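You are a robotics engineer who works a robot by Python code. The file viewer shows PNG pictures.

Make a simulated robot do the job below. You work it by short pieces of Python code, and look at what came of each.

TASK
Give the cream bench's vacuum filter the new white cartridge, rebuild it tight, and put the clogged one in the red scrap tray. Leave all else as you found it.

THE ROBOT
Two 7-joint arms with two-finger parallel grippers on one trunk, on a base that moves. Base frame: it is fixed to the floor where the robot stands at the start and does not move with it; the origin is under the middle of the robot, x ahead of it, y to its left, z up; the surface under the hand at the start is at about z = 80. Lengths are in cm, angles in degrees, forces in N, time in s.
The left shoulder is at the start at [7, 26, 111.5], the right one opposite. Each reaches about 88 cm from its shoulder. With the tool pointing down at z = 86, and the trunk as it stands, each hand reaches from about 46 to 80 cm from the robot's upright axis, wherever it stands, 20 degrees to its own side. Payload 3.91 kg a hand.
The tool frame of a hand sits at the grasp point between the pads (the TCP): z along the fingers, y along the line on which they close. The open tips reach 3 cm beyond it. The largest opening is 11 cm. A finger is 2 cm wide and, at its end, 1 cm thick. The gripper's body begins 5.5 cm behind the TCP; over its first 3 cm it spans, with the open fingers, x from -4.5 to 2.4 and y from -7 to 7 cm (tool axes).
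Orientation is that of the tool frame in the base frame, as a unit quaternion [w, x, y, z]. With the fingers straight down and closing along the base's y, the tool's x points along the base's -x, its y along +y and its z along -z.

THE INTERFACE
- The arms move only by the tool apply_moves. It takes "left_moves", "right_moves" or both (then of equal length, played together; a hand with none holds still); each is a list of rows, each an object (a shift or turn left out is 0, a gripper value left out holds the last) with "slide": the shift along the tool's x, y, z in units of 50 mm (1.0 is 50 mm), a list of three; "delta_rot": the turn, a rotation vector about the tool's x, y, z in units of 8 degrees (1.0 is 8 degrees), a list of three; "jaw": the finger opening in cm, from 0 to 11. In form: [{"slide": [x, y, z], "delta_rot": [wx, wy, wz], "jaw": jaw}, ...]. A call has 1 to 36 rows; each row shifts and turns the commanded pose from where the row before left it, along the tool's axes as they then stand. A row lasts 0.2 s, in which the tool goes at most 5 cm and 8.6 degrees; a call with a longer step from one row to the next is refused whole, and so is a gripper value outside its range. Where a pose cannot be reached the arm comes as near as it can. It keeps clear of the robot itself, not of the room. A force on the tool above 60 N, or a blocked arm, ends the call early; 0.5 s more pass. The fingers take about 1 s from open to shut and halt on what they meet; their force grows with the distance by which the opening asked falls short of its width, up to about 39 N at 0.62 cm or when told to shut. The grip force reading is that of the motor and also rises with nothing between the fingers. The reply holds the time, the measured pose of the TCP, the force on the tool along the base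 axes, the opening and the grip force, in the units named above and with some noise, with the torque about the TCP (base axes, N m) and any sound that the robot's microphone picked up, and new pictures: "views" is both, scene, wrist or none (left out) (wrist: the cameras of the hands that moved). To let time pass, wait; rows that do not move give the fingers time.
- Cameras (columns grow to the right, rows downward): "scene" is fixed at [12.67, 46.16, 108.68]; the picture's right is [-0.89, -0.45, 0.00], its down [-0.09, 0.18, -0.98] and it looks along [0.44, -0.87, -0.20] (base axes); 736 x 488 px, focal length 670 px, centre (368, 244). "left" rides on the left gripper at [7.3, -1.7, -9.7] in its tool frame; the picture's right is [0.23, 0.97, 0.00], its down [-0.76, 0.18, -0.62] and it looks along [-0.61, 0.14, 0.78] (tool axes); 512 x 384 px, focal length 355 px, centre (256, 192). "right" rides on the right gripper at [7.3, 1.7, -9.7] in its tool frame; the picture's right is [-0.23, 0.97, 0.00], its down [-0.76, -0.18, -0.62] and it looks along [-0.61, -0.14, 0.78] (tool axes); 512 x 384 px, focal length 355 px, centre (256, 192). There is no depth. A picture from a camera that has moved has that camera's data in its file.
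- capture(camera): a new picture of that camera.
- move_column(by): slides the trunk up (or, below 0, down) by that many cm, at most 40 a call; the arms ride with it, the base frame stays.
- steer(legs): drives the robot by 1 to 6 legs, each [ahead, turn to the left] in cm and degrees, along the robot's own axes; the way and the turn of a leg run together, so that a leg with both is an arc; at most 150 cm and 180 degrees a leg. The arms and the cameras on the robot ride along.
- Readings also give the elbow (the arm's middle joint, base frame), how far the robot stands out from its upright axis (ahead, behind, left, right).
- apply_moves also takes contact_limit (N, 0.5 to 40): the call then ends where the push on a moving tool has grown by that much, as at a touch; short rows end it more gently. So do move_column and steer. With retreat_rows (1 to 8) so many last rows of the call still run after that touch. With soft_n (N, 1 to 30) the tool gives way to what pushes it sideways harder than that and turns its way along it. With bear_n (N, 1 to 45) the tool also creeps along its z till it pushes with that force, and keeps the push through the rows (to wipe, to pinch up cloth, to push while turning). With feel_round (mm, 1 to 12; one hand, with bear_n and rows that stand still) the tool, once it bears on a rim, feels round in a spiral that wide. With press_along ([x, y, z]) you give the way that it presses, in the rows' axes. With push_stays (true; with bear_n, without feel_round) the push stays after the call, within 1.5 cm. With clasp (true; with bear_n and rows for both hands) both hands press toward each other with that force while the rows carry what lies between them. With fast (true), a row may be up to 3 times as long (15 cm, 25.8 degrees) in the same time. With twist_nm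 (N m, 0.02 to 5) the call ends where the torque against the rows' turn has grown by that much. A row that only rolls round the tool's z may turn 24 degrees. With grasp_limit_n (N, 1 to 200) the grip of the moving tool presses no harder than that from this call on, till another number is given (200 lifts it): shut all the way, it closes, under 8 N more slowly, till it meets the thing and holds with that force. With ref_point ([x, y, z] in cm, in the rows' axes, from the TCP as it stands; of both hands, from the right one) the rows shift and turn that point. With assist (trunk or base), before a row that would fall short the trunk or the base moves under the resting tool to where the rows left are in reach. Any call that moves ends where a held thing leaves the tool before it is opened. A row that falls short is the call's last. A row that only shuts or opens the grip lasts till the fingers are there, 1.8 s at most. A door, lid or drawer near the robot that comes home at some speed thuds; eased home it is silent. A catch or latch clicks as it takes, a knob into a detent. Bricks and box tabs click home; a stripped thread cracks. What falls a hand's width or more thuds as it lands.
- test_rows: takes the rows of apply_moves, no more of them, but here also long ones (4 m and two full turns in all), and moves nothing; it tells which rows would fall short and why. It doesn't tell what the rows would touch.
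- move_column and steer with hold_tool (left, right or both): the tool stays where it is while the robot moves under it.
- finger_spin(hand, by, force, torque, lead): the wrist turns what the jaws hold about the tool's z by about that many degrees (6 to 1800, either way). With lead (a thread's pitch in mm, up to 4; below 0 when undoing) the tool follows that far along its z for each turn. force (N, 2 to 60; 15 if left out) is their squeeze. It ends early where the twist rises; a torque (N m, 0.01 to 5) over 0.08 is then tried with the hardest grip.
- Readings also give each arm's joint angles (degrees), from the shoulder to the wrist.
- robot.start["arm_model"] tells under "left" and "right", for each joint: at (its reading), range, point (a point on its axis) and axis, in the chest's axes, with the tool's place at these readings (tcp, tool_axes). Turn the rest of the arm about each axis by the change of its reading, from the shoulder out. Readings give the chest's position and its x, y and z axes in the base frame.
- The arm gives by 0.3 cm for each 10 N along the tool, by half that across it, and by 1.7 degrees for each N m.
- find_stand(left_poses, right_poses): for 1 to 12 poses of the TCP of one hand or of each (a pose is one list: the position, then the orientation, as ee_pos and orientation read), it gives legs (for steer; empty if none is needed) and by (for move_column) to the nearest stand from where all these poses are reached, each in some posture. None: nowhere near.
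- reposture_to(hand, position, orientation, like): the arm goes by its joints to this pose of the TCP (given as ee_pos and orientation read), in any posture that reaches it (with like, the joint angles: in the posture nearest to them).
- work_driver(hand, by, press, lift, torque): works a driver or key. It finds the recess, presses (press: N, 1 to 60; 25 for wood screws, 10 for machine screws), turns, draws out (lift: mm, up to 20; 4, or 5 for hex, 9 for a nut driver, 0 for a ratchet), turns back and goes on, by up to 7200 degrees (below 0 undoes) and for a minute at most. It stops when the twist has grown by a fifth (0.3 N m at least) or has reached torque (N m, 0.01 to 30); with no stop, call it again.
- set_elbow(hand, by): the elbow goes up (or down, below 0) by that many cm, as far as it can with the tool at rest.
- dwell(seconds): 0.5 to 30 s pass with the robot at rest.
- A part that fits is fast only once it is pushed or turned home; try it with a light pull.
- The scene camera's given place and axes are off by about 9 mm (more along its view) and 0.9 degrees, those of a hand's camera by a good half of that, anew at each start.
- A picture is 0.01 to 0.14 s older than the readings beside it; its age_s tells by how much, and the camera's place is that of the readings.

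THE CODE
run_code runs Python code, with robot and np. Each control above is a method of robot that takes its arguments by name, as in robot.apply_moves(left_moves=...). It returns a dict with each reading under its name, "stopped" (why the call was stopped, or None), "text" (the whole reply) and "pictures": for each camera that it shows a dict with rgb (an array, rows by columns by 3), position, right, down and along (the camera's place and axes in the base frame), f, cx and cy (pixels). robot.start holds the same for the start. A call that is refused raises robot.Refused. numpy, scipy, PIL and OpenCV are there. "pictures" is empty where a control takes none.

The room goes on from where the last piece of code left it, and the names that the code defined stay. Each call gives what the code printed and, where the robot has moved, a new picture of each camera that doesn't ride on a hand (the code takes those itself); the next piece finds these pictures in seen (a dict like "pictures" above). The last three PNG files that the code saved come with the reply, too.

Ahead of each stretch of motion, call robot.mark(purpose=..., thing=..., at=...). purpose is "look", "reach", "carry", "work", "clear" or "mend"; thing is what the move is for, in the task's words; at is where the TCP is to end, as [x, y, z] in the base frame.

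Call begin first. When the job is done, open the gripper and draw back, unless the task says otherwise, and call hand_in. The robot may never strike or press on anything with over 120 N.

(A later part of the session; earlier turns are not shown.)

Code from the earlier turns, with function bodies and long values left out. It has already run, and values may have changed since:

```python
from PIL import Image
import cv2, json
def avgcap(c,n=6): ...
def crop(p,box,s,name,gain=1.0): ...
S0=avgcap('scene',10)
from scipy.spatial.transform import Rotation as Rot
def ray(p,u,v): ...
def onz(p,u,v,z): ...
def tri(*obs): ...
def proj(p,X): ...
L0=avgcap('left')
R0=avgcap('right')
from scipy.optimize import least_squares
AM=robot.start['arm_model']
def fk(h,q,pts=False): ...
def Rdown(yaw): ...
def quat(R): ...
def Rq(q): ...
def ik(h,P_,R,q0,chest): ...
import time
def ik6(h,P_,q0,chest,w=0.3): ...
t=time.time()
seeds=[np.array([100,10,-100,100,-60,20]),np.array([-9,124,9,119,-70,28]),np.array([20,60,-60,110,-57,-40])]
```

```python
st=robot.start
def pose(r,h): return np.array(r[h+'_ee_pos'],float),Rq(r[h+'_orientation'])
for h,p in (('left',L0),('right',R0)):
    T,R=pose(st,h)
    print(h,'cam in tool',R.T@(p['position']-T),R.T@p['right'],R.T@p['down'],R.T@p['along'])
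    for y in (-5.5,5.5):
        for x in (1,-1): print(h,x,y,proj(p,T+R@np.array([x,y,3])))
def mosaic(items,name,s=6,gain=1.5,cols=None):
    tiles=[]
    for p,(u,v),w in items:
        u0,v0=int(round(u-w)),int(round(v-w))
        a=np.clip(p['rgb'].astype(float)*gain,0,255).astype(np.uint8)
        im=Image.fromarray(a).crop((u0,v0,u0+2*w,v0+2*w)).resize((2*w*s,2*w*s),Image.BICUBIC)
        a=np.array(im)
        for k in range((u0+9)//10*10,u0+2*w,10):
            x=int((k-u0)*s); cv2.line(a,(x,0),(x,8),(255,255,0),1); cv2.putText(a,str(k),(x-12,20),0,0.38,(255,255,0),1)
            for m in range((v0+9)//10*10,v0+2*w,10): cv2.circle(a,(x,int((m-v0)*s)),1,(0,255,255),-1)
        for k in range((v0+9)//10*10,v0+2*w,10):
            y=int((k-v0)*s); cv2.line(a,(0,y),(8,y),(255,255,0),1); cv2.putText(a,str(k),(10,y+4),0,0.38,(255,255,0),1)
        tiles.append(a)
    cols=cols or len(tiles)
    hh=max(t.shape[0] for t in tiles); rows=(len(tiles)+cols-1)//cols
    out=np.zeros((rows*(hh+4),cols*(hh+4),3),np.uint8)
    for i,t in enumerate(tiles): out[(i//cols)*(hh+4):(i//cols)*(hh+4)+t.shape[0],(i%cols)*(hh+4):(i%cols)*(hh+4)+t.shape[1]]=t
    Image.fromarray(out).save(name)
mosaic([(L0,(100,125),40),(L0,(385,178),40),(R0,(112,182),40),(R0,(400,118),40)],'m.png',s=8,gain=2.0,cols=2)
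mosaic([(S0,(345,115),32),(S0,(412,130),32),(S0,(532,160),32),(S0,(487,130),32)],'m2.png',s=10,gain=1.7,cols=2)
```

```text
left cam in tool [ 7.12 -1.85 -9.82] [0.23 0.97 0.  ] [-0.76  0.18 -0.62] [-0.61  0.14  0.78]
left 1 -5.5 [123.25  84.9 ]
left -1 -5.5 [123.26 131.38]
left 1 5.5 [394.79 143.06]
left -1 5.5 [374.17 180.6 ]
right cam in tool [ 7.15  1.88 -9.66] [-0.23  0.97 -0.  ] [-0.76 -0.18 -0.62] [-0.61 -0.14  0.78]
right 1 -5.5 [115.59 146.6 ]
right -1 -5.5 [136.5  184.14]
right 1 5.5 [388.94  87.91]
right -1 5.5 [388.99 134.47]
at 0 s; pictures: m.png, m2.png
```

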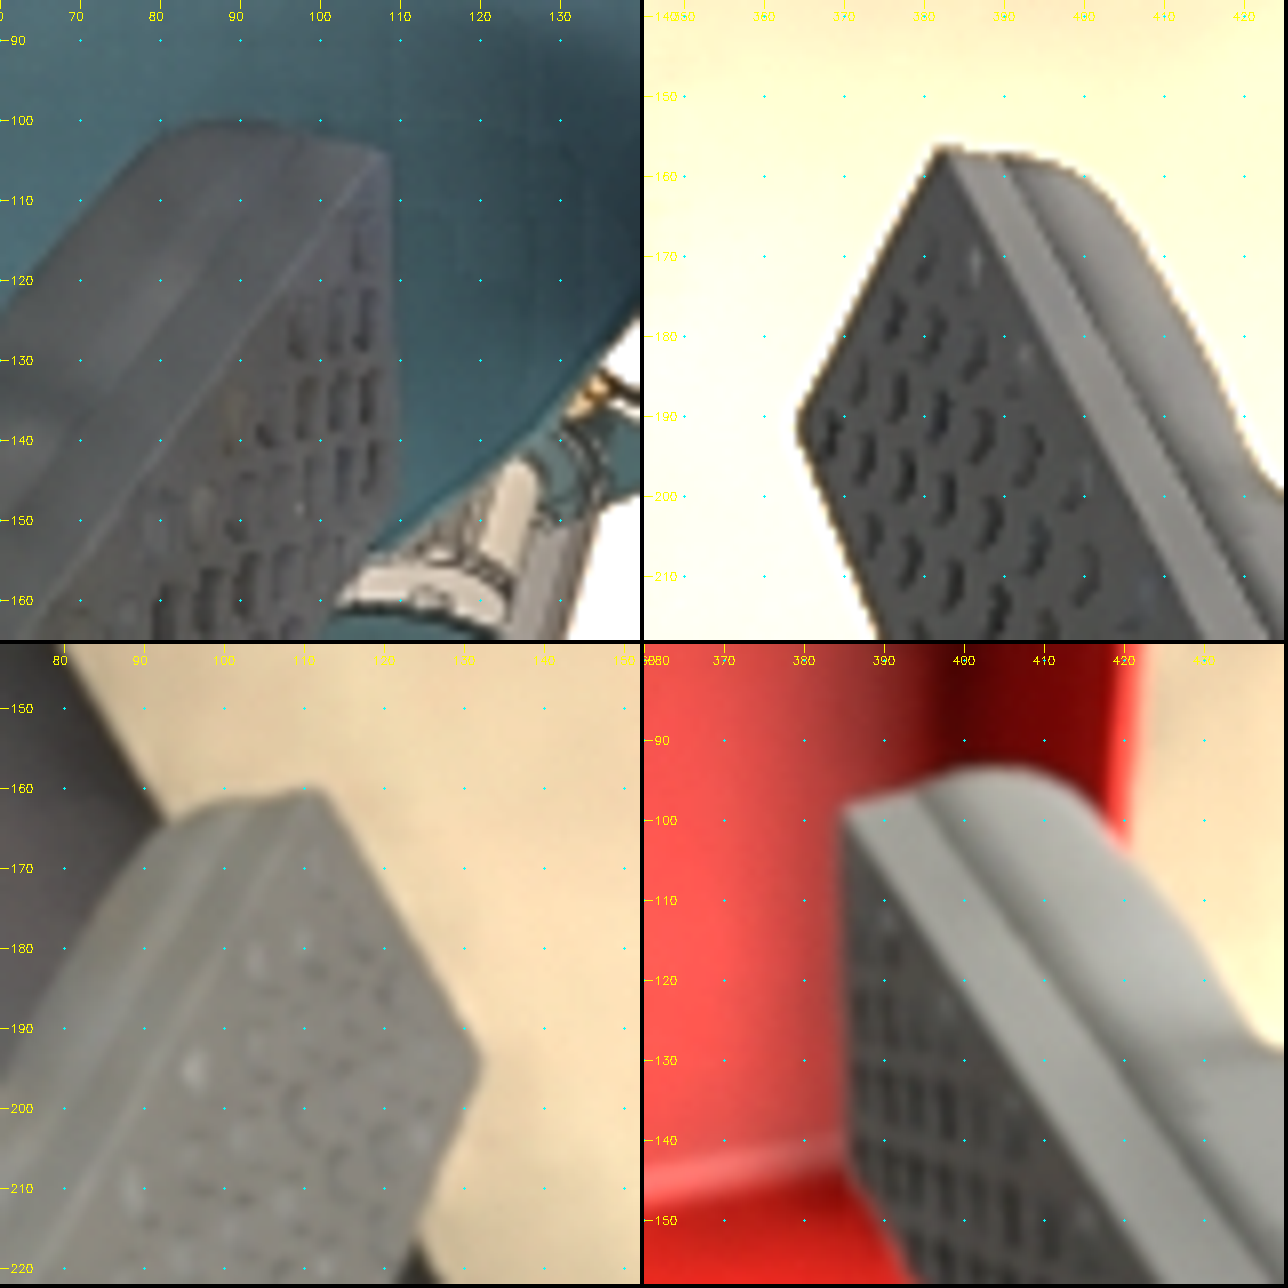

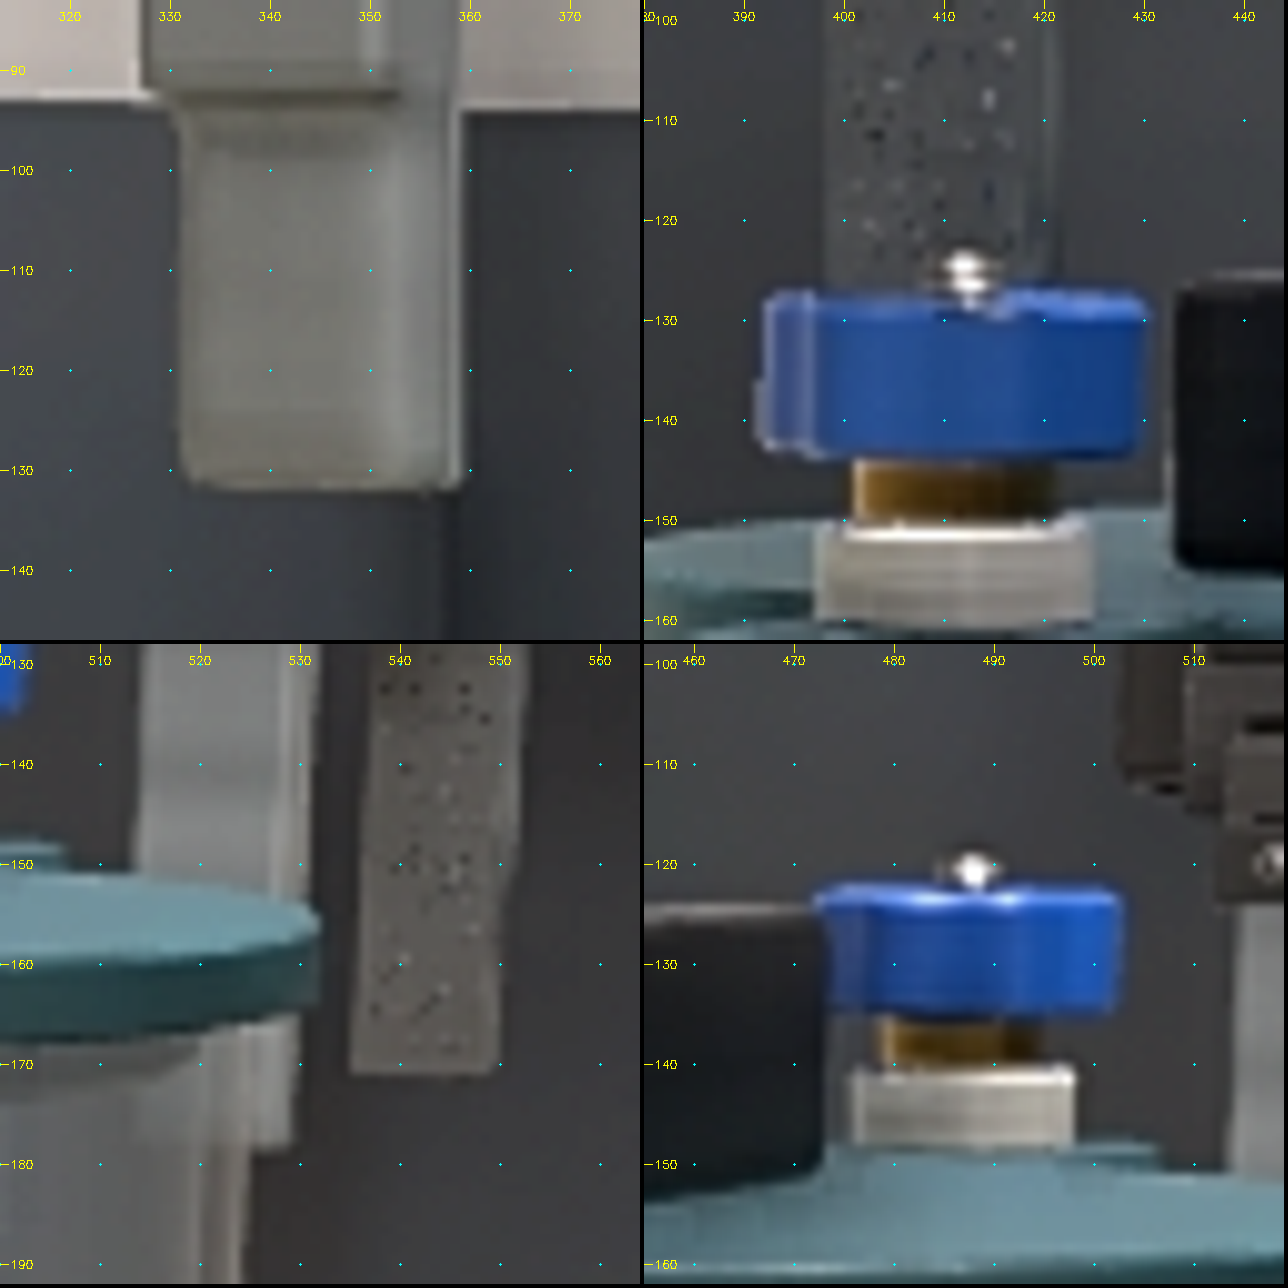

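```python
for h in ('left','right'):
    a=[]
    for i in range(8):
        r=robot.capture(camera=h); p=r['pictures'][h]; a.append(np.r_[p['position'],p['along']*100,p['right']*100])
    a=np.array(a); print(h,a.mean(0),a.std(0))
print(r['text'],r['taken'])
crop(L0,(0,0,300,180),5,'l.png',1.6)
crop(R0,(150,0,512,300),4,'r.png',1.3)
```

```text
left [ 31.21  -7.15 118.77  60.76  14.14 -78.16 -22.68  97.39  -0.02] [0. 0. 0. 0. 0. 0. 0. 0. 0.]
right [ 29.59 -49.32 110.75  60.64 -14.09 -78.25  22.79  97.37   0.12] [0. 0. 0. 0. 0. 0. 0. 0. 0.]
taken
at 0 s; pictures: l.png, r.png
```

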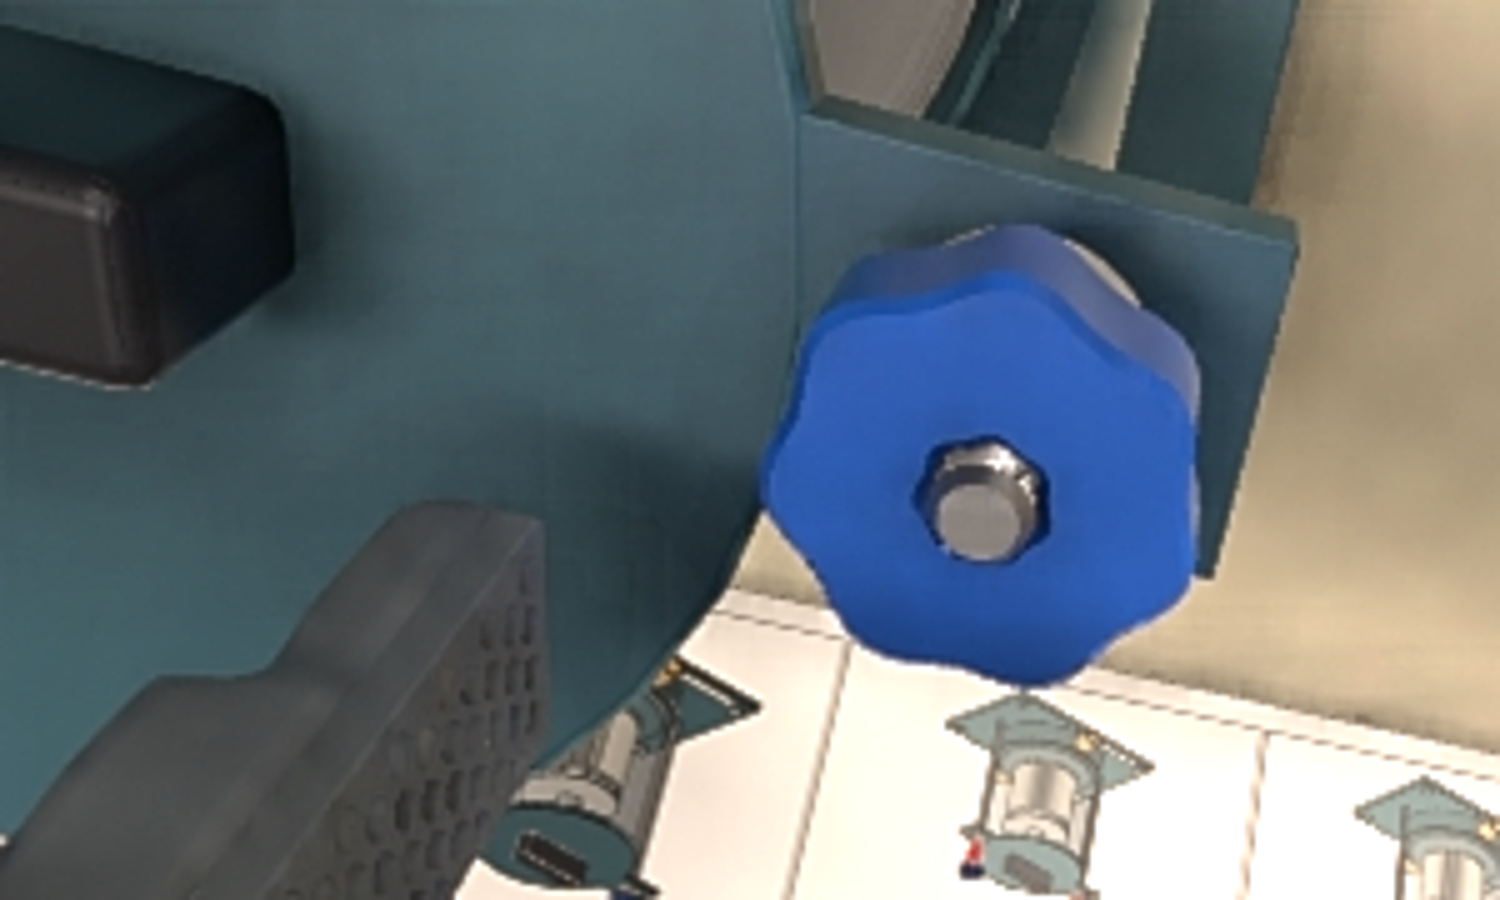

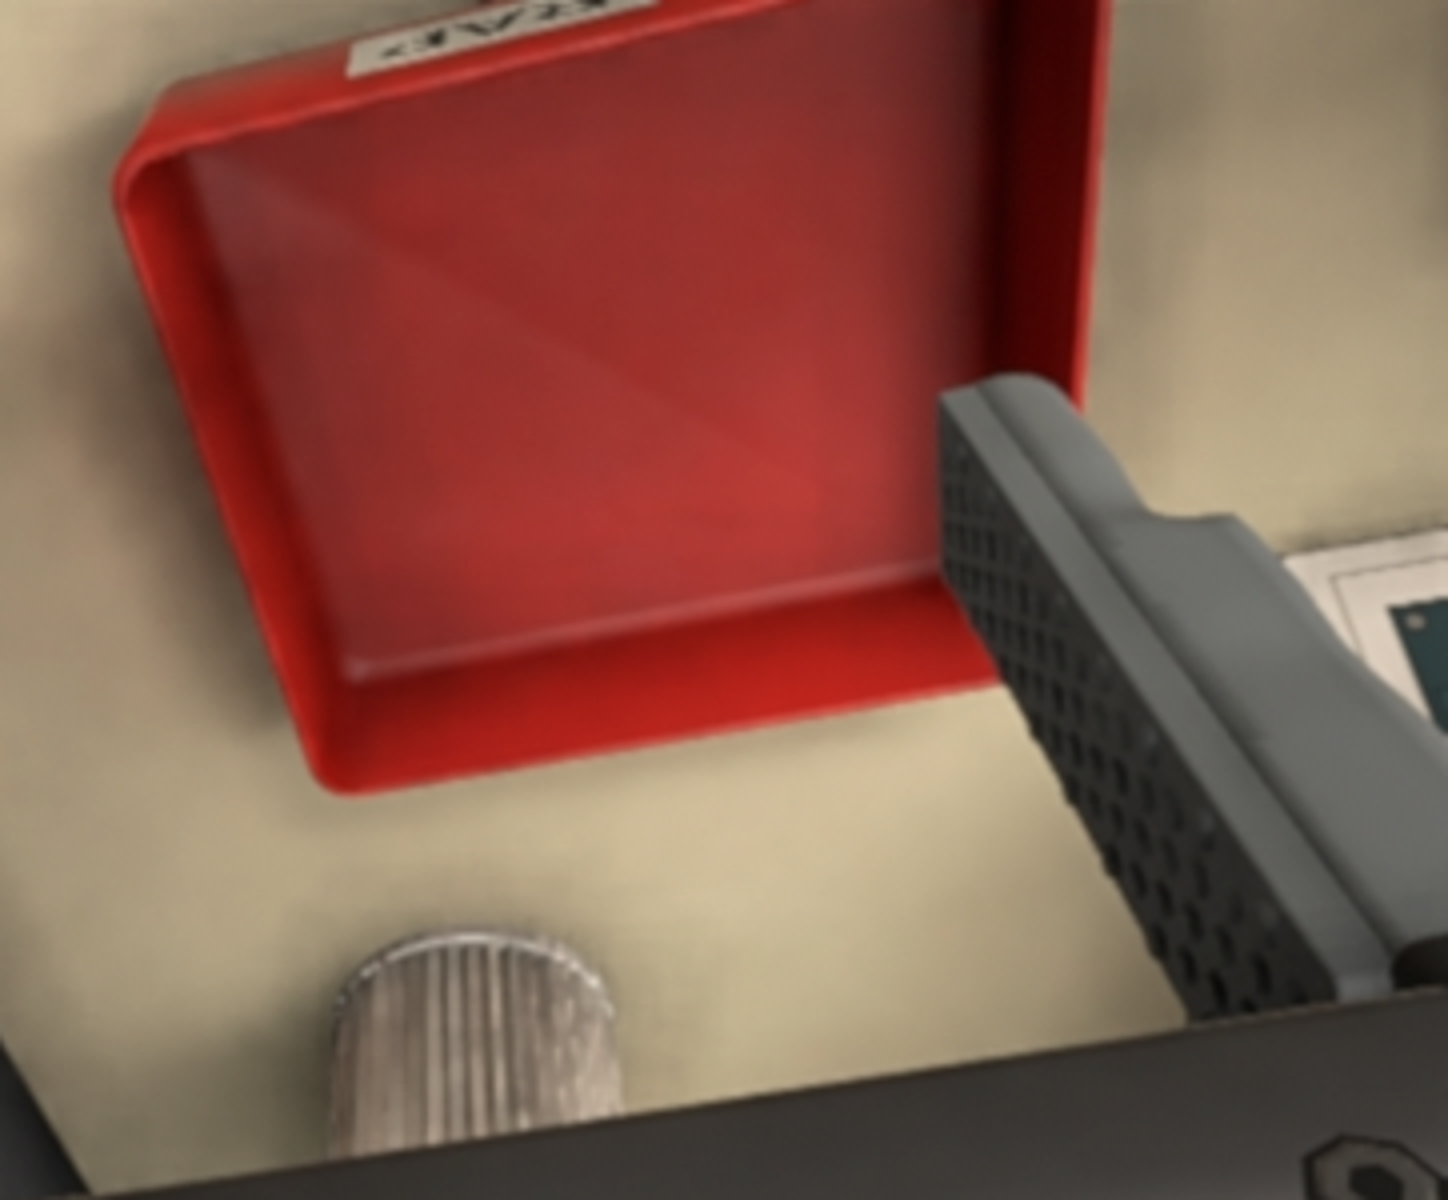

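```python
mosaic([(S0,(400,165),28),(S0,(152,430),28),(S0,(372,305),20),(S0,(540,270),24),(L0,(325,170),28),(R0,(485,150),24)],'m.png',s=9,gain=1.5,cols=3)
mosaic([(S0,(345,20),32),(S0,(415,35),32),(S0,(410,390),24),(S0,(380,240),40)],'m2.png',s=8,gain=1.8,cols=2)
```

```text
at 0 s; pictures: m.png, m2.png
```

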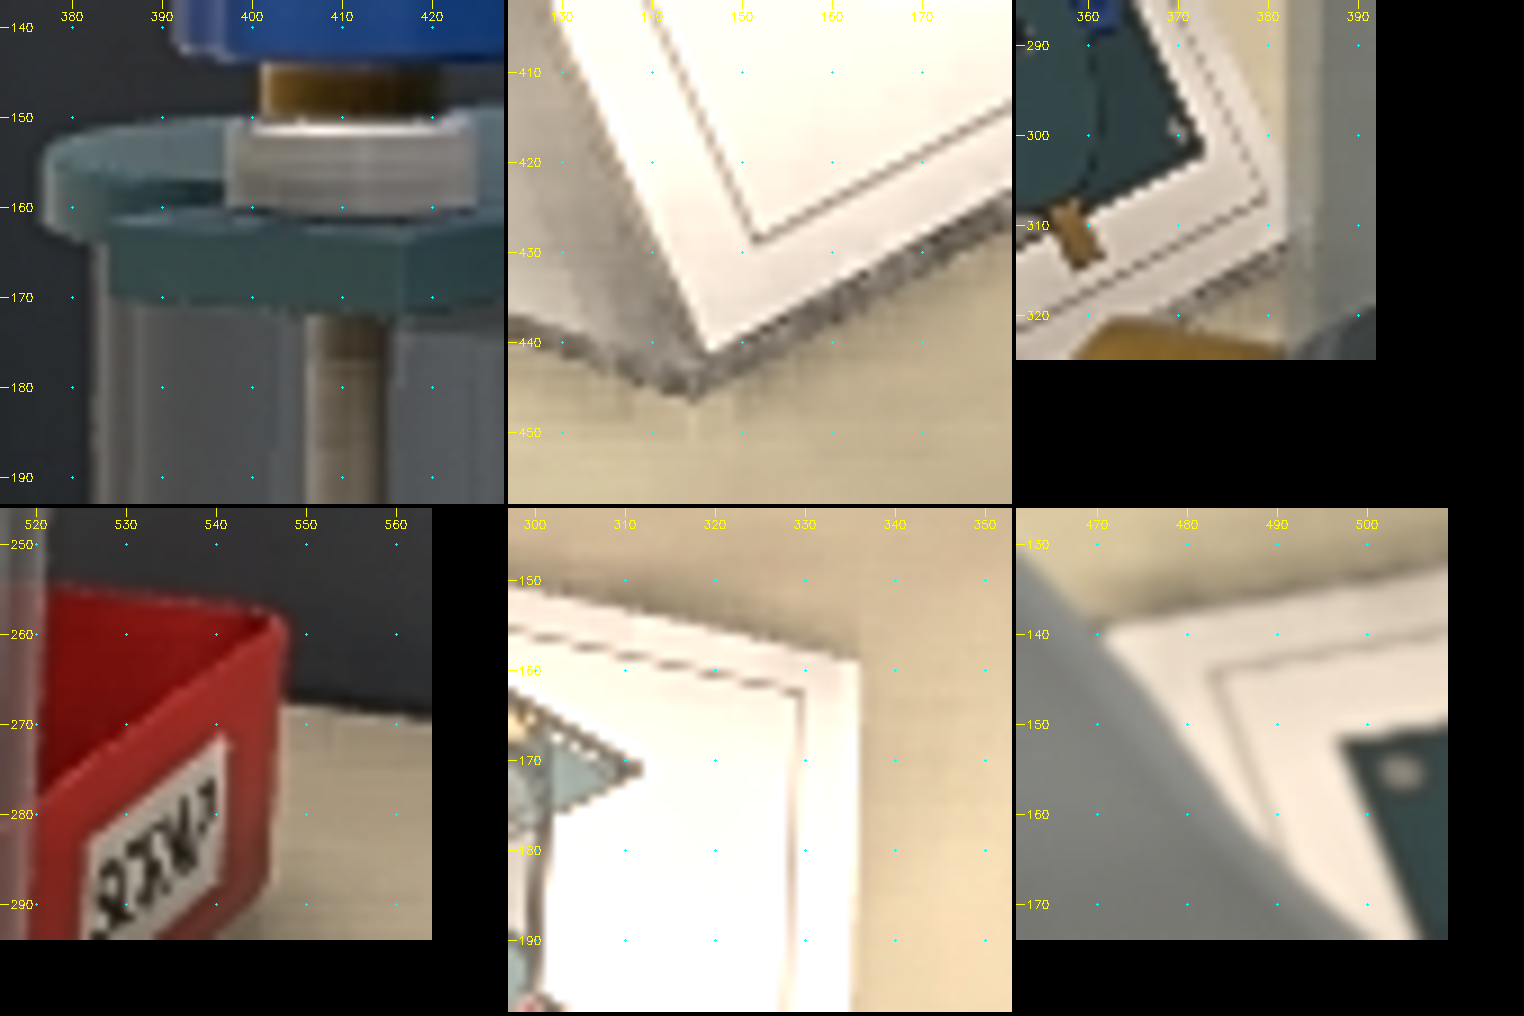

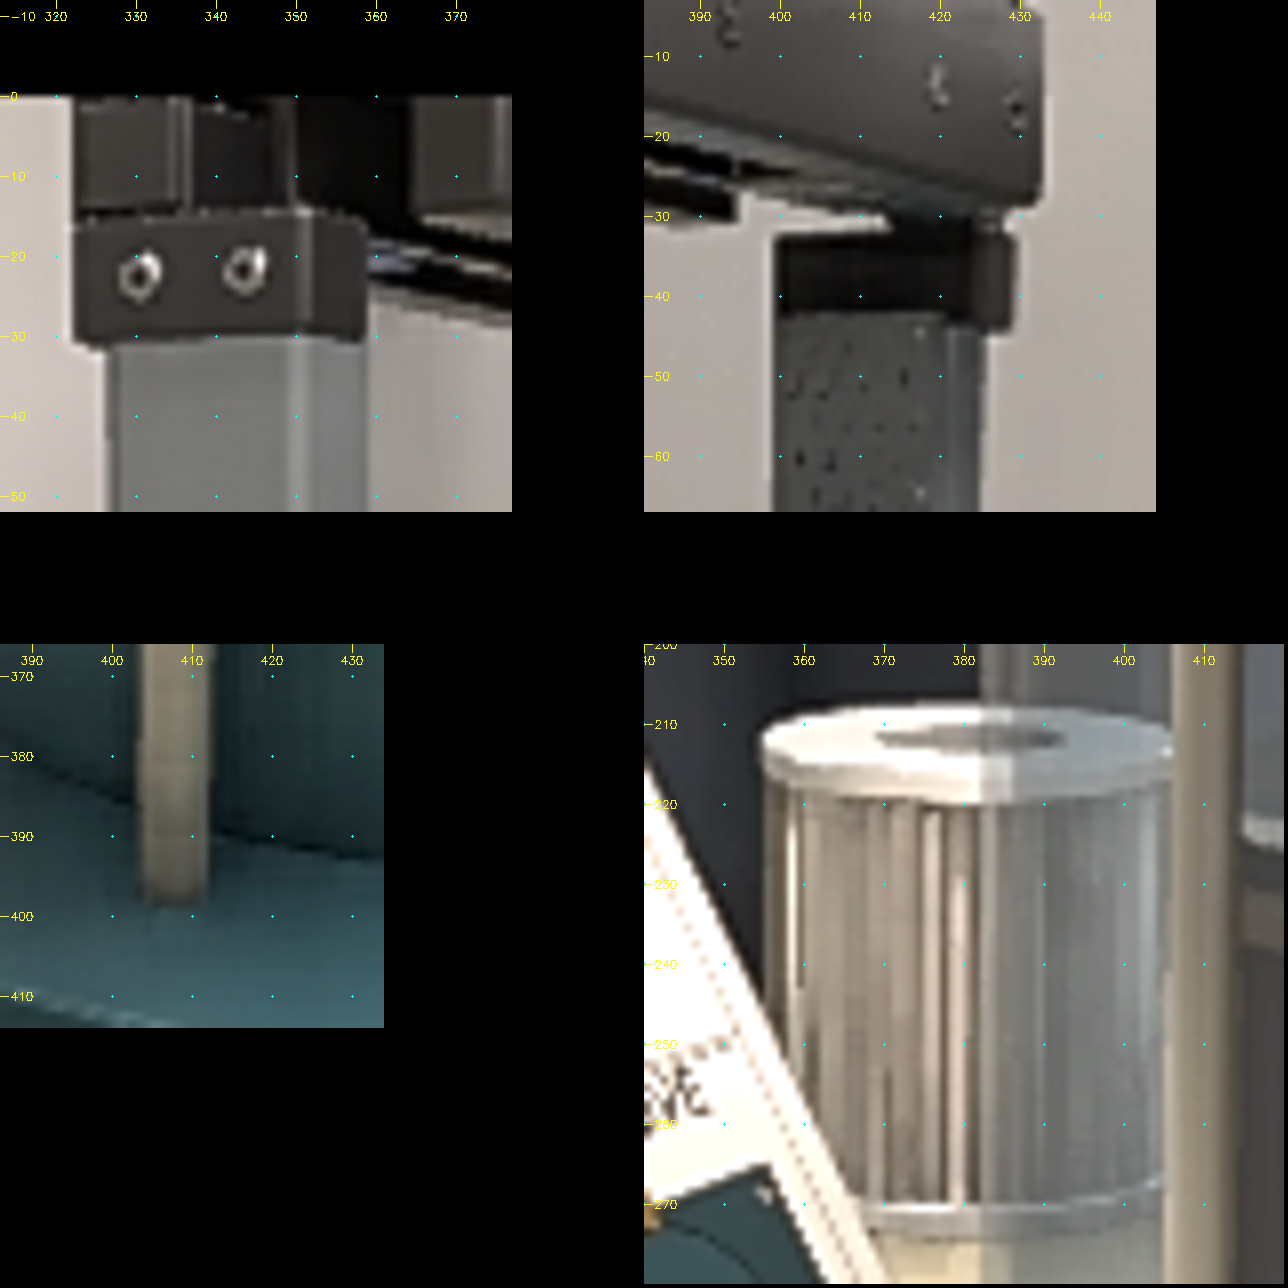

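```python
NOM={'left':(np.array([7.3,-1.7,-9.7]),),'right':(np.array([7.3,1.7,-9.7]),)}
CAMR={}
for h,p in (('left',L0),('right',R0)):
    s=1 if h=='left' else -1
    al=np.array([-0.6076,0.1414*s,0.7816]); ri=np.array([0.2268*s,0.9739,0]); 
    if h=='left':
        T,R=pose(st,h); al=np.diag([-1,1,-1])@p['along']; ri=np.diag([-1,1,-1])@p['right']
        AL=al.copy()
    al=np.array([-0.607,0.1412*s,0.782]); al/=np.linalg.norm(al); ri=np.array([0.2266*s,0.974,0]); ri-=al*(ri@al); ri/=np.linalg.norm(ri)
    CAMR[h]=np.c_[ri,np.cross(al,ri),al]
def camR(p): 
    M=np.c_[p['right'],p['down'],p['along']]; u,s,vt=np.linalg.svd(M); return u@vt
def toolpose_from_pic(h,p):
    R=camR(p)@CAMR[h].T; return np.array(p['position'])-R@NOM[h][0],R
print(toolpose_from_pic('left',L0)[0],toolpose_from_pic('right',R0)[0])
POSES={}  # name -> (hand,T,R)
POSES['L0']=('left',(toolpose_from_pic('left',L0)[0]+pose(st,'left')[0])/2,Rdown(0))
POSES['R0']=('right',(toolpose_from_pic('right',R0)[0]+pose(st,'right')[0])/2,Rdown(0))
# OBS: (view, target, u, v, sigma); view 'S' or pose name ; target: landmark name | ('f',pose,sx,sy,halfopen)
OBS=[('L0',('f','L0',1,-1,5.5),108.7,104,1),('L0',('f','L0',-1,-1,5.5),110,147,3),('L0',('f','L0',1,1,5.5),381.7,156,1),('L0',('f','L0',-1,1,5.5),363.8,191,1),
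('R0',('f','R0',1,-1,5.5),112,160,1),('R0',('f','R0',-1,-1,5.5),132.5,194.5,1),('R0',('f','R0',1,1,5.5),385,98,1),('R0',('f','R0',-1,1,5.5),385.3,143,2),
('S',('f','L0',1,1,5.5),359,131.7,.6),('S',('f','R0',1,1,5.5),529,178,.6),('S',('f','R0',1,-1,5.5),548.5,171,.6),('S',('f','R0',-1,-1,5.5),535,171,.6),
('S','rodL',412,123.3,.6),('L0','rodL',196.5,102.3,.7),
('S','ear1',384,161.3,.7),('L0','ear1',242.6,115.4,.7),('S','ear2',417,163.3,.7),('L0','ear2',259.6,49.2,.7),
('S','b1',146.3,441.2,.6),('L0','b1',336.2,159,.7),('S','b2',151.7,429,.5),('L0','b2',329.7,162.5,.6),
('S','b3',379.7,307.3,.5),('R0','b3',483,144.4,.6),('S','b4',373.3,302,.5),('R0','b4',496.5,151.5,.7),
('S','lab1',541,271,.7),('R0','lab1',236.7,19,.7),('S','lab2',540.3,287.5,.7),('R0','lab2',238,10.5,1),
('S','rodLb',407.8,397.3,.6)]
LM0={}
CONS=[lambda L:(L['rodL'][:2]-L['rodLb'][:2])/0.03, lambda L:np.array([L['ear1'][2]-L['ear2'][2],L['b2'][2]-L['b3'][2]])/0.05]
SP=np.array(S0['position']);SR=camR(S0)
CAL={}
def cam_of(view,x,poses):
    if view=='S': return SP+x['S'][:3],Rot.from_rotvec(np.radians(x['S'][3:])).as_matrix()@SR,670.4,368,244
    h,T,R=poses[view]; d=x[h]
    return T+R@(NOM[h][0]+d[:3]),R@Rot.from_rotvec(np.radians(d[3:])).as_matrix()@CAMR[h],355.3,256,192
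def bundle(verbose=True):
    names=sorted({o[1] for o in OBS if isinstance(o[1],str)}); pn=list(POSES)
    z={'S':np.zeros(6),'left':np.zeros(6),'right':np.zeros(6)}
    for n in names:
        if n not in LM0:
            A=np.eye(3)*1e-4;b=A@np.array([36,-8,82.])
            for v,t,u_,v_,s in OBS:
                if t==n:
                    o,Rc,f,cx,cy=cam_of(v,CAL or z,POSES); d=Rc@np.array([(u_-cx)/f,(v_-cy)/f,1]); d/=np.linalg.norm(d); M=np.eye(3)-np.outer(d,d);A+=M;b+=M@o
            LM0[n]=np.linalg.solve(A,b)
    def unpack(X):
        x={'S':X[:6],'left':X[6:12],'right':X[12:18],'tip':X[18:21]}; k=21
        L={n:X[k+3*i:k+3*i+3] for i,n in enumerate(names)}; k+=3*len(names)
        dp=X[k:].reshape(-1,6)
        ps={n:(POSES[n][0],POSES[n][1]+dp[i,:3],Rot.from_rotvec(np.radians(dp[i,3:])).as_matrix()@POSES[n][2]) for i,n in enumerate(pn)}
        return x,L,ps,dp
    def res(X,show=False):
        x,L,ps,dp=unpack(X); out=[]; cams={v:cam_of(v,x,ps) for v in ['S']+pn}
        for v,t,u_,v_,s in OBS:
            if isinstance(t,str): Pw=L[t]
            elif t[0]=='f': _,T,R=ps[t[1]]; Pw=T+R@np.array([t[2]*(1+x['tip'][0]),t[3]*(t[4]+x['tip'][1]),3+x['tip'][2]])
            else: _,T,R=ps[t[1]]; Pw=T+R@np.array(t[2])
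            o,Rc,f,cx,cy=cams[v]; c=Rc.T@(Pw-o); e=np.array([cx+f*c[0]/c[2]-u_,cy+f*c[1]/c[2]-v_]); out.append(e/s)
            if show and np.abs(e/s).max()>1.5: print('  res',v,t,e)
        out+= [x['S'][:3]/0.7,x['S'][3:]/0.6,x['left'][:3]/0.35,x['left'][3:]/0.35,x['right'][:3]/0.35,x['right'][3:]/0.35,x['tip']/np.array([0.1,0.05,0.15]),(dp[:,:3]/0.07).ravel(),(dp[:,3:]/0.12).ravel()]
        out+=[c(L) for c in CONS]
        return np.concatenate(out)
    X0=np.r_[np.concatenate([CAL.get(k,np.zeros(6)) for k in ('S','left','right')]),CAL.get('tip',np.zeros(3)),np.concatenate([LM0[n] for n in names]),np.zeros(6*len(pn))]
    s=least_squares(res,X0,loss='soft_l1',f_scale=2.0,max_nfev=40); x,L,ps,dp=unpack(s.x); res(s.x,verbose)
    sd=np.sqrt(np.diag(np.linalg.pinv(s.jac.T@s.jac))); xs,Ls,_,_=unpack(sd)
    CAL.update(x); LM0.update(L)
    if verbose:
        print('cost',s.cost)
        for k in x: print(k,x[k],xs[k])
        for n in names: print(n,L[n],Ls[n])
    return ps
PS=bundle()
def calpic(p,cam):
    q=dict(p)
    if cam=='scene': o,Rc,_,_,_=cam_of('S',CAL,None)
    else:
        T,R=toolpose_from_pic(cam,p); o,Rc,_,_,_=cam_of('x',CAL,{'x':(cam,T,R)})
    q['position']=o;q['right']=Rc[:,0];q['down']=Rc[:,1];q['along']=Rc[:,2]; return q
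```

```text
[ 38.52  -5.45 109.08] [ 36.88 -51.02 101.04]
cost 9.62926428448937
S [ 0.04 -0.43 -0.38  0.41  0.38  0.81] [0.32 0.36 0.22 0.11 0.16 0.16]
left [ 0.41  0.22  0.11 -0.41  0.02  0.49] [0.08 0.1  0.16 0.31 0.24 0.27]
right [ 0.12  0.38  0.23 -0.45  0.    0.54] [0.08 0.12 0.16 0.35 0.24 0.29]
tip [-0.04  0.02 -0.08] [0.02 0.04 0.14]
b1 [52.9   8.91 80.56] [0.19 0.23 0.25]
b2 [53.16  8.   81.2 ] [0.18 0.22 0.22]
b3 [ 51.67 -31.81  81.2 ] [0.15 0.19 0.22]
b4 [ 52.18 -30.95  82.08] [0.15 0.19 0.21]
ear1 [ 38.23  -5.7  103.35] [0.08 0.08 0.16]
ear2 [ 35.13  -5.59 103.35] [0.08 0.08 0.16]
lab1 [ 34.86 -51.51  83.87] [0.1  0.12 0.21]
lab2 [ 34.83 -51.5   81.35] [0.11 0.14 0.22]
rodL [ 36.53  -7.66 106.52] [0.08 0.08 0.16]
rodLb [36.53 -7.66 81.31] [0.08 0.09 0.24]
at 0 s; pictures: none, as the robot has not moved
```

```python
Sc=calpic(S0,'scene'); Lc=calpic(L0,'left'); Rc_=calpic(R0,'right')
def onvert(p,u,v,xy):
    # closest point of ray to vertical line xy: z, signed lateral offset
    o,d=ray(p,u,v); t=((np.array(xy)-o[:2])@d[:2])/(d[:2]@d[:2]); X=o+t*d
    n=np.array([d[1],-d[0]])/np.linalg.norm(d[:2])
    return round(X[2],2),round((X[:2]-np.array(xy))@n,2)
rl=LM0['rodL'][:2]; ax=np.array([-np.sin(np.radians(2.1)),-np.cos(np.radians(2.1))])
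for d in (14,15,15.5,16,17): print(d,rl+d*ax,onvert(Sc,487.6,119.3,rl+d*ax))
for n,(u,v) in dict(knobL=(391.7,135),knobR=(430.3,135),ktop=(411,127.5),kbot=(411,143),brassL=(400.7,147),brassR=(421.4,147),spTop=(397,150.3),spBot=(397,158.7),spR=(425,155),rodl=(406,180),rodr=(415,180)).items(): print(n,onvert(Sc,u,v,rl))
C=rl+7.8*ax
for n,(u,v) in dict(lidL=(376.7,156),lidR=(532,156),lidRb=(532,163),tubeL=(382.3,175),tubeR=(525,175),tubeLb=(382,330),tubeRb=(518,330),baseL=(376,333),baseR=(522,338),wtop=(452,179),hubtop=(452,201),hubL=(440,208),hubR=(464,208),capR=(497,218),cartTop=(496,228),cartBot=(493,328)).items(): print(n,onvert(Sc,u,v,C))
for n,(u,v) in dict(pl1=(315,401),pl2=(481,443),pl3=(558,352),edge1=(626,487),edge2=(684,320),far1=(548,267),far2=(686,285),cart=(380,274.5),bfoot=(8,398)).items(): print(n,onz(Sc,u,v,80.2))
for n,(u,v) in dict(cart=(268,233),e1=(0,8),e2=(172,298)).items(): print(n,onz(Rc_,u,v,80.2))
for n,(u,v) in dict(t1=(179,47),t2=(232,198),t3=(400,172),t4=(427,0)).items(): print(n,onz(Rc_,u,v,85))
crop(S0,(400,160,520,260),10,'c.png',2.2)
```

```text
14 [ 36.02 -21.65] (np.float64(106.59), np.float64(1.58))
15 [ 35.98 -22.65] (np.float64(106.57), np.float64(1.24))
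15.5 [ 35.96 -23.15] (np.float64(106.56), np.float64(1.07))
16 [ 35.94 -23.65] (np.float64(106.55), np.float64(0.9))
17 [ 35.91 -24.65] (np.float64(106.53), np.float64(0.56))
knobL (np.float64(105.53), np.float64(-1.75))
knobR (np.float64(105.55), np.float64(1.56))
ktop (np.float64(106.17), np.float64(-0.1))
kbot (np.float64(104.85), np.float64(-0.08))
brassL (np.float64(104.51), np.float64(-0.96))
brassR (np.float64(104.52), np.float64(0.82))
spTop (np.float64(104.22), np.float64(-1.28))
spBot (np.float64(103.5), np.float64(-1.27))
spR (np.float64(103.84), np.float64(1.15))
rodl (np.float64(101.66), np.float64(-0.46))
rodr (np.float64(101.66), np.float64(0.32))
lidL (np.float64(103.2), np.float64(-6.82))
lidR (np.float64(103.39), np.float64(7.94))
lidRb (np.float64(102.74), np.float64(7.98))
tubeL (np.float64(101.35), np.float64(-6.27))
tubeR (np.float64(101.58), np.float64(7.39))
tubeLb (np.float64(85.5), np.float64(-6.19))
tubeRb (np.float64(86.18), np.float64(7.48))
baseL (np.float64(85.19), np.float64(-6.8))
baseR (np.float64(85.4), np.float64(7.91))
wtop (np.float64(101.0), np.float64(0.51))
hubtop (np.float64(98.85), np.float64(0.57))
hubL (np.float64(98.13), np.float64(-0.58))
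hubR (np.float64(98.19), np.float64(1.75))
capR (np.float64(97.33), np.float64(4.96))
cartTop (np.float64(96.34), np.float64(4.91))
cartBot (np.float64(86.13), np.float64(5.03))
pl1 [45.03 -4.9  80.2 ]
pl2 [28.35 -4.6  80.2 ]
pl3 [ 27.26 -29.04  80.2 ]
edge1 [16.66 -3.34 80.2 ]
edge2 [ 15.1  -48.72  80.2 ]
far1 [ 37.8  -69.56  80.2 ]
far2 [ 15.83 -68.02  80.2 ]
cart [ 61.28 -50.98  80.2 ]
bfoot [71.57  8.51 80.2 ]
cart [ 59.32 -54.46  80.2 ]
e1 [ 30.58 -69.16  80.2 ]
e2 [ 68.64 -70.51  80.2 ]
t1 [ 35.45 -55.64  85.  ]
t2 [ 49.32 -55.84  85.  ]
t3 [ 50.08 -40.67  85.  ]
t4 [ 36.53 -39.09  85.  ]
at 0 s; pictures: c.png
```

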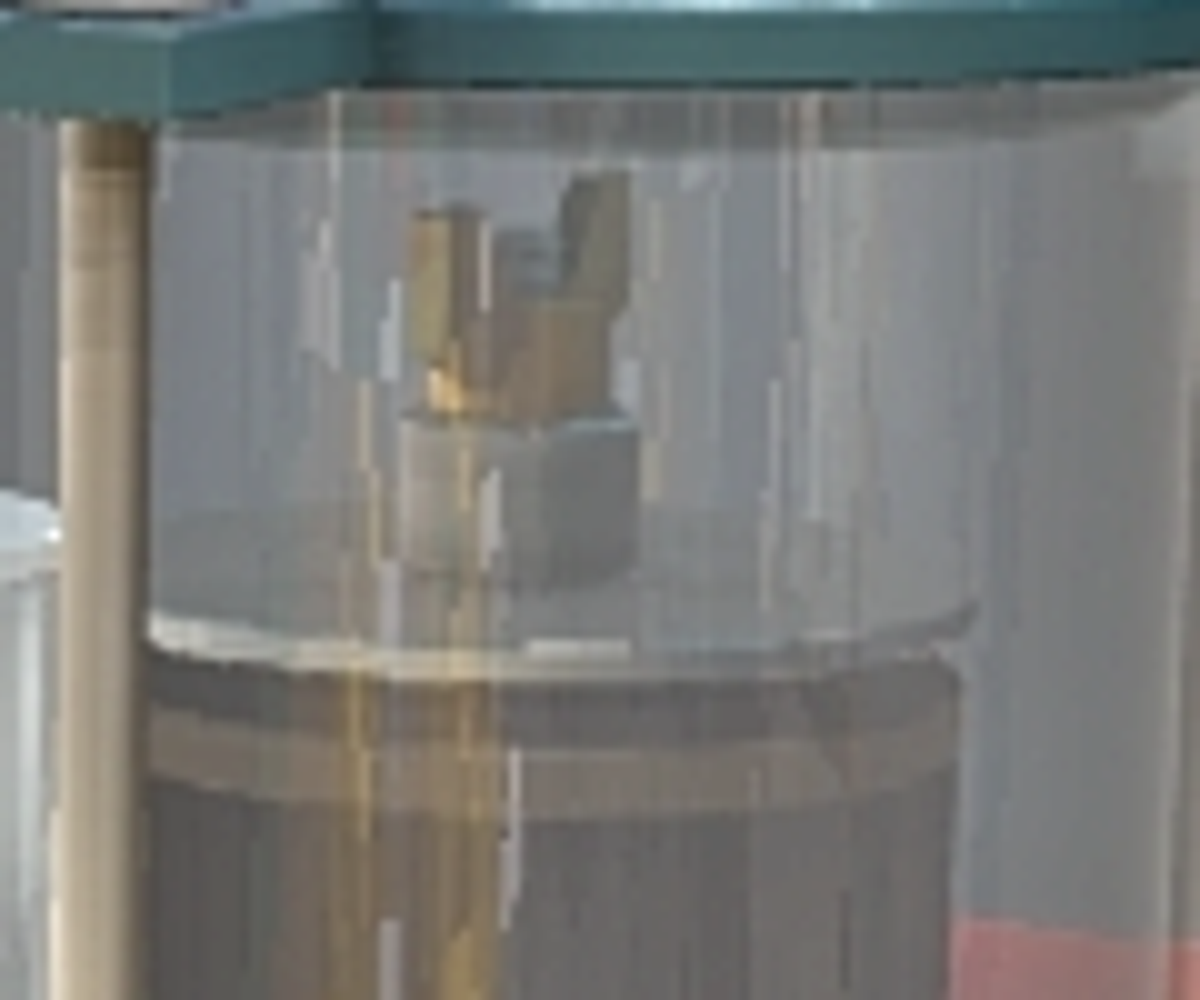

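```python
def rows_between(T0,R0_,T1,R1_,n=1,jaw=None):
    rows=[]; rv=Rot.from_matrix(R0_.T@R1_).as_rotvec(); Rp=R0_; Tp=T0
    for i in range(1,n+1):
        T=T0+(T1-T0)*i/n; R=R0_@Rot.from_rotvec(rv*i/n).as_matrix()
        rows.append({'slide':list(Rp.T@(T-Tp)/5),'delta_rot':list(np.degrees(Rot.from_matrix(Rp.T@R).as_rotvec())/8)}); Rp=R;Tp=T
    return rows
TL,RL=pose(st,'left');TR,RR=pose(st,'right')
def tr(h,pts):
    T,R=(TL,RL) if h=='left' else (TR,RR); rows=[]
    for P_,yaw in pts:
        rows+=rows_between(T,R,np.array(P_,float),Rdown(yaw)); T=np.array(P_,float);R=Rdown(yaw)
    r=robot.test_rows(**{h+'_moves':rows}); print(h,pts,'\n  ',r['text'])
tr('left',[((36.2,-17,108),0)])
tr('left',[((36.2,-17,108),88),((36.2,-17,114),88)])
tr('left',[((36.2,-17,108),-92),((36.2,-17,114),-92)])
tr('right',[((35.9,-26.3,110),0)])
tr('right',[((35.9,-26.3,110),60),((36.2,-17,110),90)])
tr('right',[((63,-54,92),0)])
tr('right',[((63,-54,92),-40)])
q=quat(Rdown(0))
print(robot.find_stand(right_poses=[[63,-54,91]+q,[36.2,-17,97]+q,[36.2,-17,113]+q,[25,-45,83.2]+q],left_poses=[[36.5,-7.7,108]+q,[36.2,-17,108]+q,[33,10,83.2]+q])['text'])
```

```text
left [((36.2, -17, 108), 0)] 
   left hand would fall short: row 1 (row 1: the arm would meet the robot's body; short by 4.8 cm and 0.0 degrees; no clear posture reaches the last pose from here; it does with the tool turned by [-15.0, 0.0, 0.0] degrees about the base axes; with assist the robot looks for a place from which the rows are in reach)
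left [((36.2, -17, 108), 88), ((36.2, -17, 114), 88)] 
   left hand would fall short: row 1, 2 (row 1: the arm would meet the robot's body; short by 3.8 cm and 28.0 degrees; no clear posture reaches the last pose from here; it does with the tool turned by [-11.0, -10.0, 0.0] degrees about the base axes; with assist the robot looks for a place from which the rows are in reach)
left [((36.2, -17, 108), -92), ((36.2, -17, 114), -92)] 
   left hand would fall short: row 1, 2 (row 1: the arm would meet the robot's body; short by 7.4 cm and 57.0 degrees; no clear posture reaches the last pose from here; it does with the tool turned by [-11.0, -10.0, 0.0] degrees about the base axes; with assist the robot looks for a place from which the rows are in reach)
right [((35.9, -26.3, 110), 0)] 
   right hand would fall short: row 1 (row 1: joint 2, 7 at its end (1 is at the shoulder); short by 4.5 cm and 0.0 degrees; the last pose is in reach with the trunk moved by -5.0 cm; with assist the robot looks for a place from which the rows are in reach)
right [((35.9, -26.3, 110), 60), ((36.2, -17, 110), 90)] 
   right hand would fall short: row 2 (row 2: joint 2, 5 at its end (1 is at the shoulder); short by 2.8 cm and 9.0 degrees; another posture of the arm reaches the last pose; with assist the robot looks for a place from which the rows are in reach)
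right [((63, -54, 92), 0)] 
   right hand would fall short: row 1 (row 1: joint 1, 2 at its end (1 is at the shoulder); short by 0.8 cm and 0.0 degrees; another posture of the arm reaches the last pose; with assist the robot looks for a place from which the rows are in reach)
right [((63, -54, 92), -40)] 
   right hand would fall short: row 1 (row 1: joint 1, 2 at its end (1 is at the shoulder); short by 0.8 cm and 1.0 degrees; another posture of the arm reaches the last pose; with assist the robot looks for a place from which the rows are in reach)
legs: None
by: None
at 0 s; pictures: scene
```

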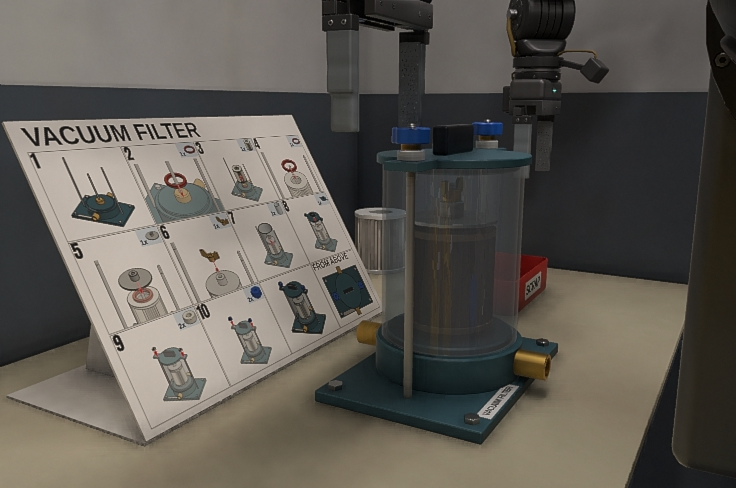

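```python
from scipy.interpolate import PchipInterpolator
CMD={h:[PS[k][1].copy(),0.0,11.0] for h,k in (('left','L0'),('right','R0'))}   # pos, yaw, jaw
LOG=[]
def yaw_of(R,near=0):
    y=np.degrees(np.arctan2(-R[1,0],-R[0,0])); return y+360*round((near-y)/360)
def plan(h,wps,vmax=4.0,wmax=8.0,blend=3.0,n=None,start=None):
    # wps: (pos,yaw or None,jaw or None); rounded corners, eased speed
    c=start or CMD[h]; W=[np.r_[c[0],c[1],c[2]]]
    for w in wps:
        w=list(w)+[None]*(3-len(w))
        W.append(np.r_[np.array(w[0],float),W[-1][3] if w[1] is None else w[1],W[-1][4] if w[2] is None else w[2]])
    W=np.array(W); pts=[W[0]]
    for i in range(1,len(W)-1):
        a,b,c_=W[i-1],W[i],W[i+1]; la=np.linalg.norm((b-a)[:3])+1e-9; lb=np.linalg.norm((c_-b)[:3])+1e-9
        bl=blend[i-1] if hasattr(blend,'__len__') else blend
        p0=b+(a-b)*min(0.5,bl/la); p2=b+(c_-b)*min(0.5,bl/lb)
        for t in np.linspace(0,1,12): pts.append((1-t)**2*p0+2*t*(1-t)*b+t*t*p2)
    pts.append(W[-1]); pts=np.array(pts); d=np.diff(pts,axis=0)
    ds=np.maximum(np.linalg.norm(d[:,:3],axis=1)/vmax,np.abs(d[:,3])/wmax)+1e-9; s=np.r_[0,np.cumsum(ds)]; S=s[-1]
    N=n or int(np.ceil(S+ (2 if S>2 else 1 if S>0.3 else 0)))
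    v=np.ones(N)
    if N>=5: v[[0,-1]]=0.33; v[[1,-2]]=0.67
    elif N>=3: v[[0,-1]]=0.5
    u=np.cumsum(v)/v.sum()*S
    return np.array([np.interp(u,s,pts[:,k]) for k in range(5)]).T
def torows(h,path,start=None):
    c=start or CMD[h]; Tp=np.array(c[0]);yp=c[1];jp=c[2]; rows=[]
    for w in path:
        Rp=Rdown(yp); row={'slide':[float(x) for x in Rp.T@(w[:3]-Tp)/5],'delta_rot':[0,0,float(-(w[3]-yp)/8)]}
        if abs(w[4]-jp)>1e-6: row['jaw']=float(np.clip(w[4],0,11))
        rows.append(row);Tp=w[:3];yp=w[3];jp=w[4]
    return rows
def rep(r,h,short=False):
    global LAST; LAST=r; T,R=pose(r,h); q=r[h+'_joint angles']; p,_=fk(h,q); pf=np.array(r['chest position'])+np.array(r['chest axes']).T@p
    LOG.append((h,T,pf,CMD[h][0].copy()))
    print(f"t={r['clock']} {h} pos{T} fk{pf} cmd{CMD[h][0]} yaw {yaw_of(R,CMD[h][1]):.1f} tilt{np.degrees(R[:2,2])} F{r[h+'_wrist_force']} M{r[h+'_moment']} w={r[h+'_grip_width']} gf={r[h+'_gripper_force']} q={q} chest={r['chest position']} stop={r['stopped']}")
    keys=set(st.keys()); 
    ex=[l for l in r['text'].split('\n') if l.split(':')[0] not in keys]
    if ex: print('   ',ex)
def go(h,wps,vmax=4.0,wmax=8.0,blend=3.0,test=True,hold=0,n=None,**kw):
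    path=plan(h,wps,vmax,wmax,blend,n)
    if hold: path=np.vstack([path]+[path[-1:]]*hold)
    rows=torows(h,path)
    if len(rows)>36: raise Exception(f'too many rows {len(rows)}')
    if test:
        t=robot.test_rows(**{h+'_moves':rows})['text']
        if 'short' in t: print('NOT MOVED:',t); raise Exception('unreachable')
    r=robot.apply_moves(**{h+'_moves':rows},**kw)
    CMD[h]=[path[-1,:3].copy(),path[-1,3],path[-1,4]]
    if r['stopped']:
        T,R=pose(r,h); CMD[h][0]=T; CMD[h][1]=yaw_of(R,CMD[h][1])
    rep(r,h); return r
def shot(h=None,n=1):
    s=robot.capture(camera='scene')['pictures']['scene']
    if h is None: return s
    return s,robot.capture(camera=h)['pictures'][h]
def save(p,name,s=2,gain=1.4): crop(p,(0,0,p['rgb'].shape[1],p['rgb'].shape[0]),s,name,gain)
RODL=np.array([36.53,-7.66])
robot.mark(purpose='reach',thing='left blue knob of the vacuum filter',at=[*RODL,107.7])
r=go('left',[((37.6,-6.6,110.2),35,8),((*RODL,109.9),88,5)],vmax=1.5)
S1,L1=shot('left'); save(L1,'l.png'); crop(S1,(340,40,520,190),6,'s.png',1.6)
```

```text
t=3.9 left pos[ 36.56  -7.64 109.9 ] fk[ 36.33  -7.67 109.99] cmd[ 36.53  -7.66 109.9 ] yaw 88.1 tilt[-0.08  0.24] F[0.1, -0.4, -0.5] M[-0.02, 0.0, 0.02] w=4.96 gf=0.0 q=[137.1, -8.3, -94.7, 97.8, -69.2, 44.2, -69.4] chest=[-0.08, -0.14, 111.45] stop=None
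    ["left joints allow a turn about the tool's z of: [110.0, -240.0]"]
at 4 s; pictures: scene, l.png, s.png
```

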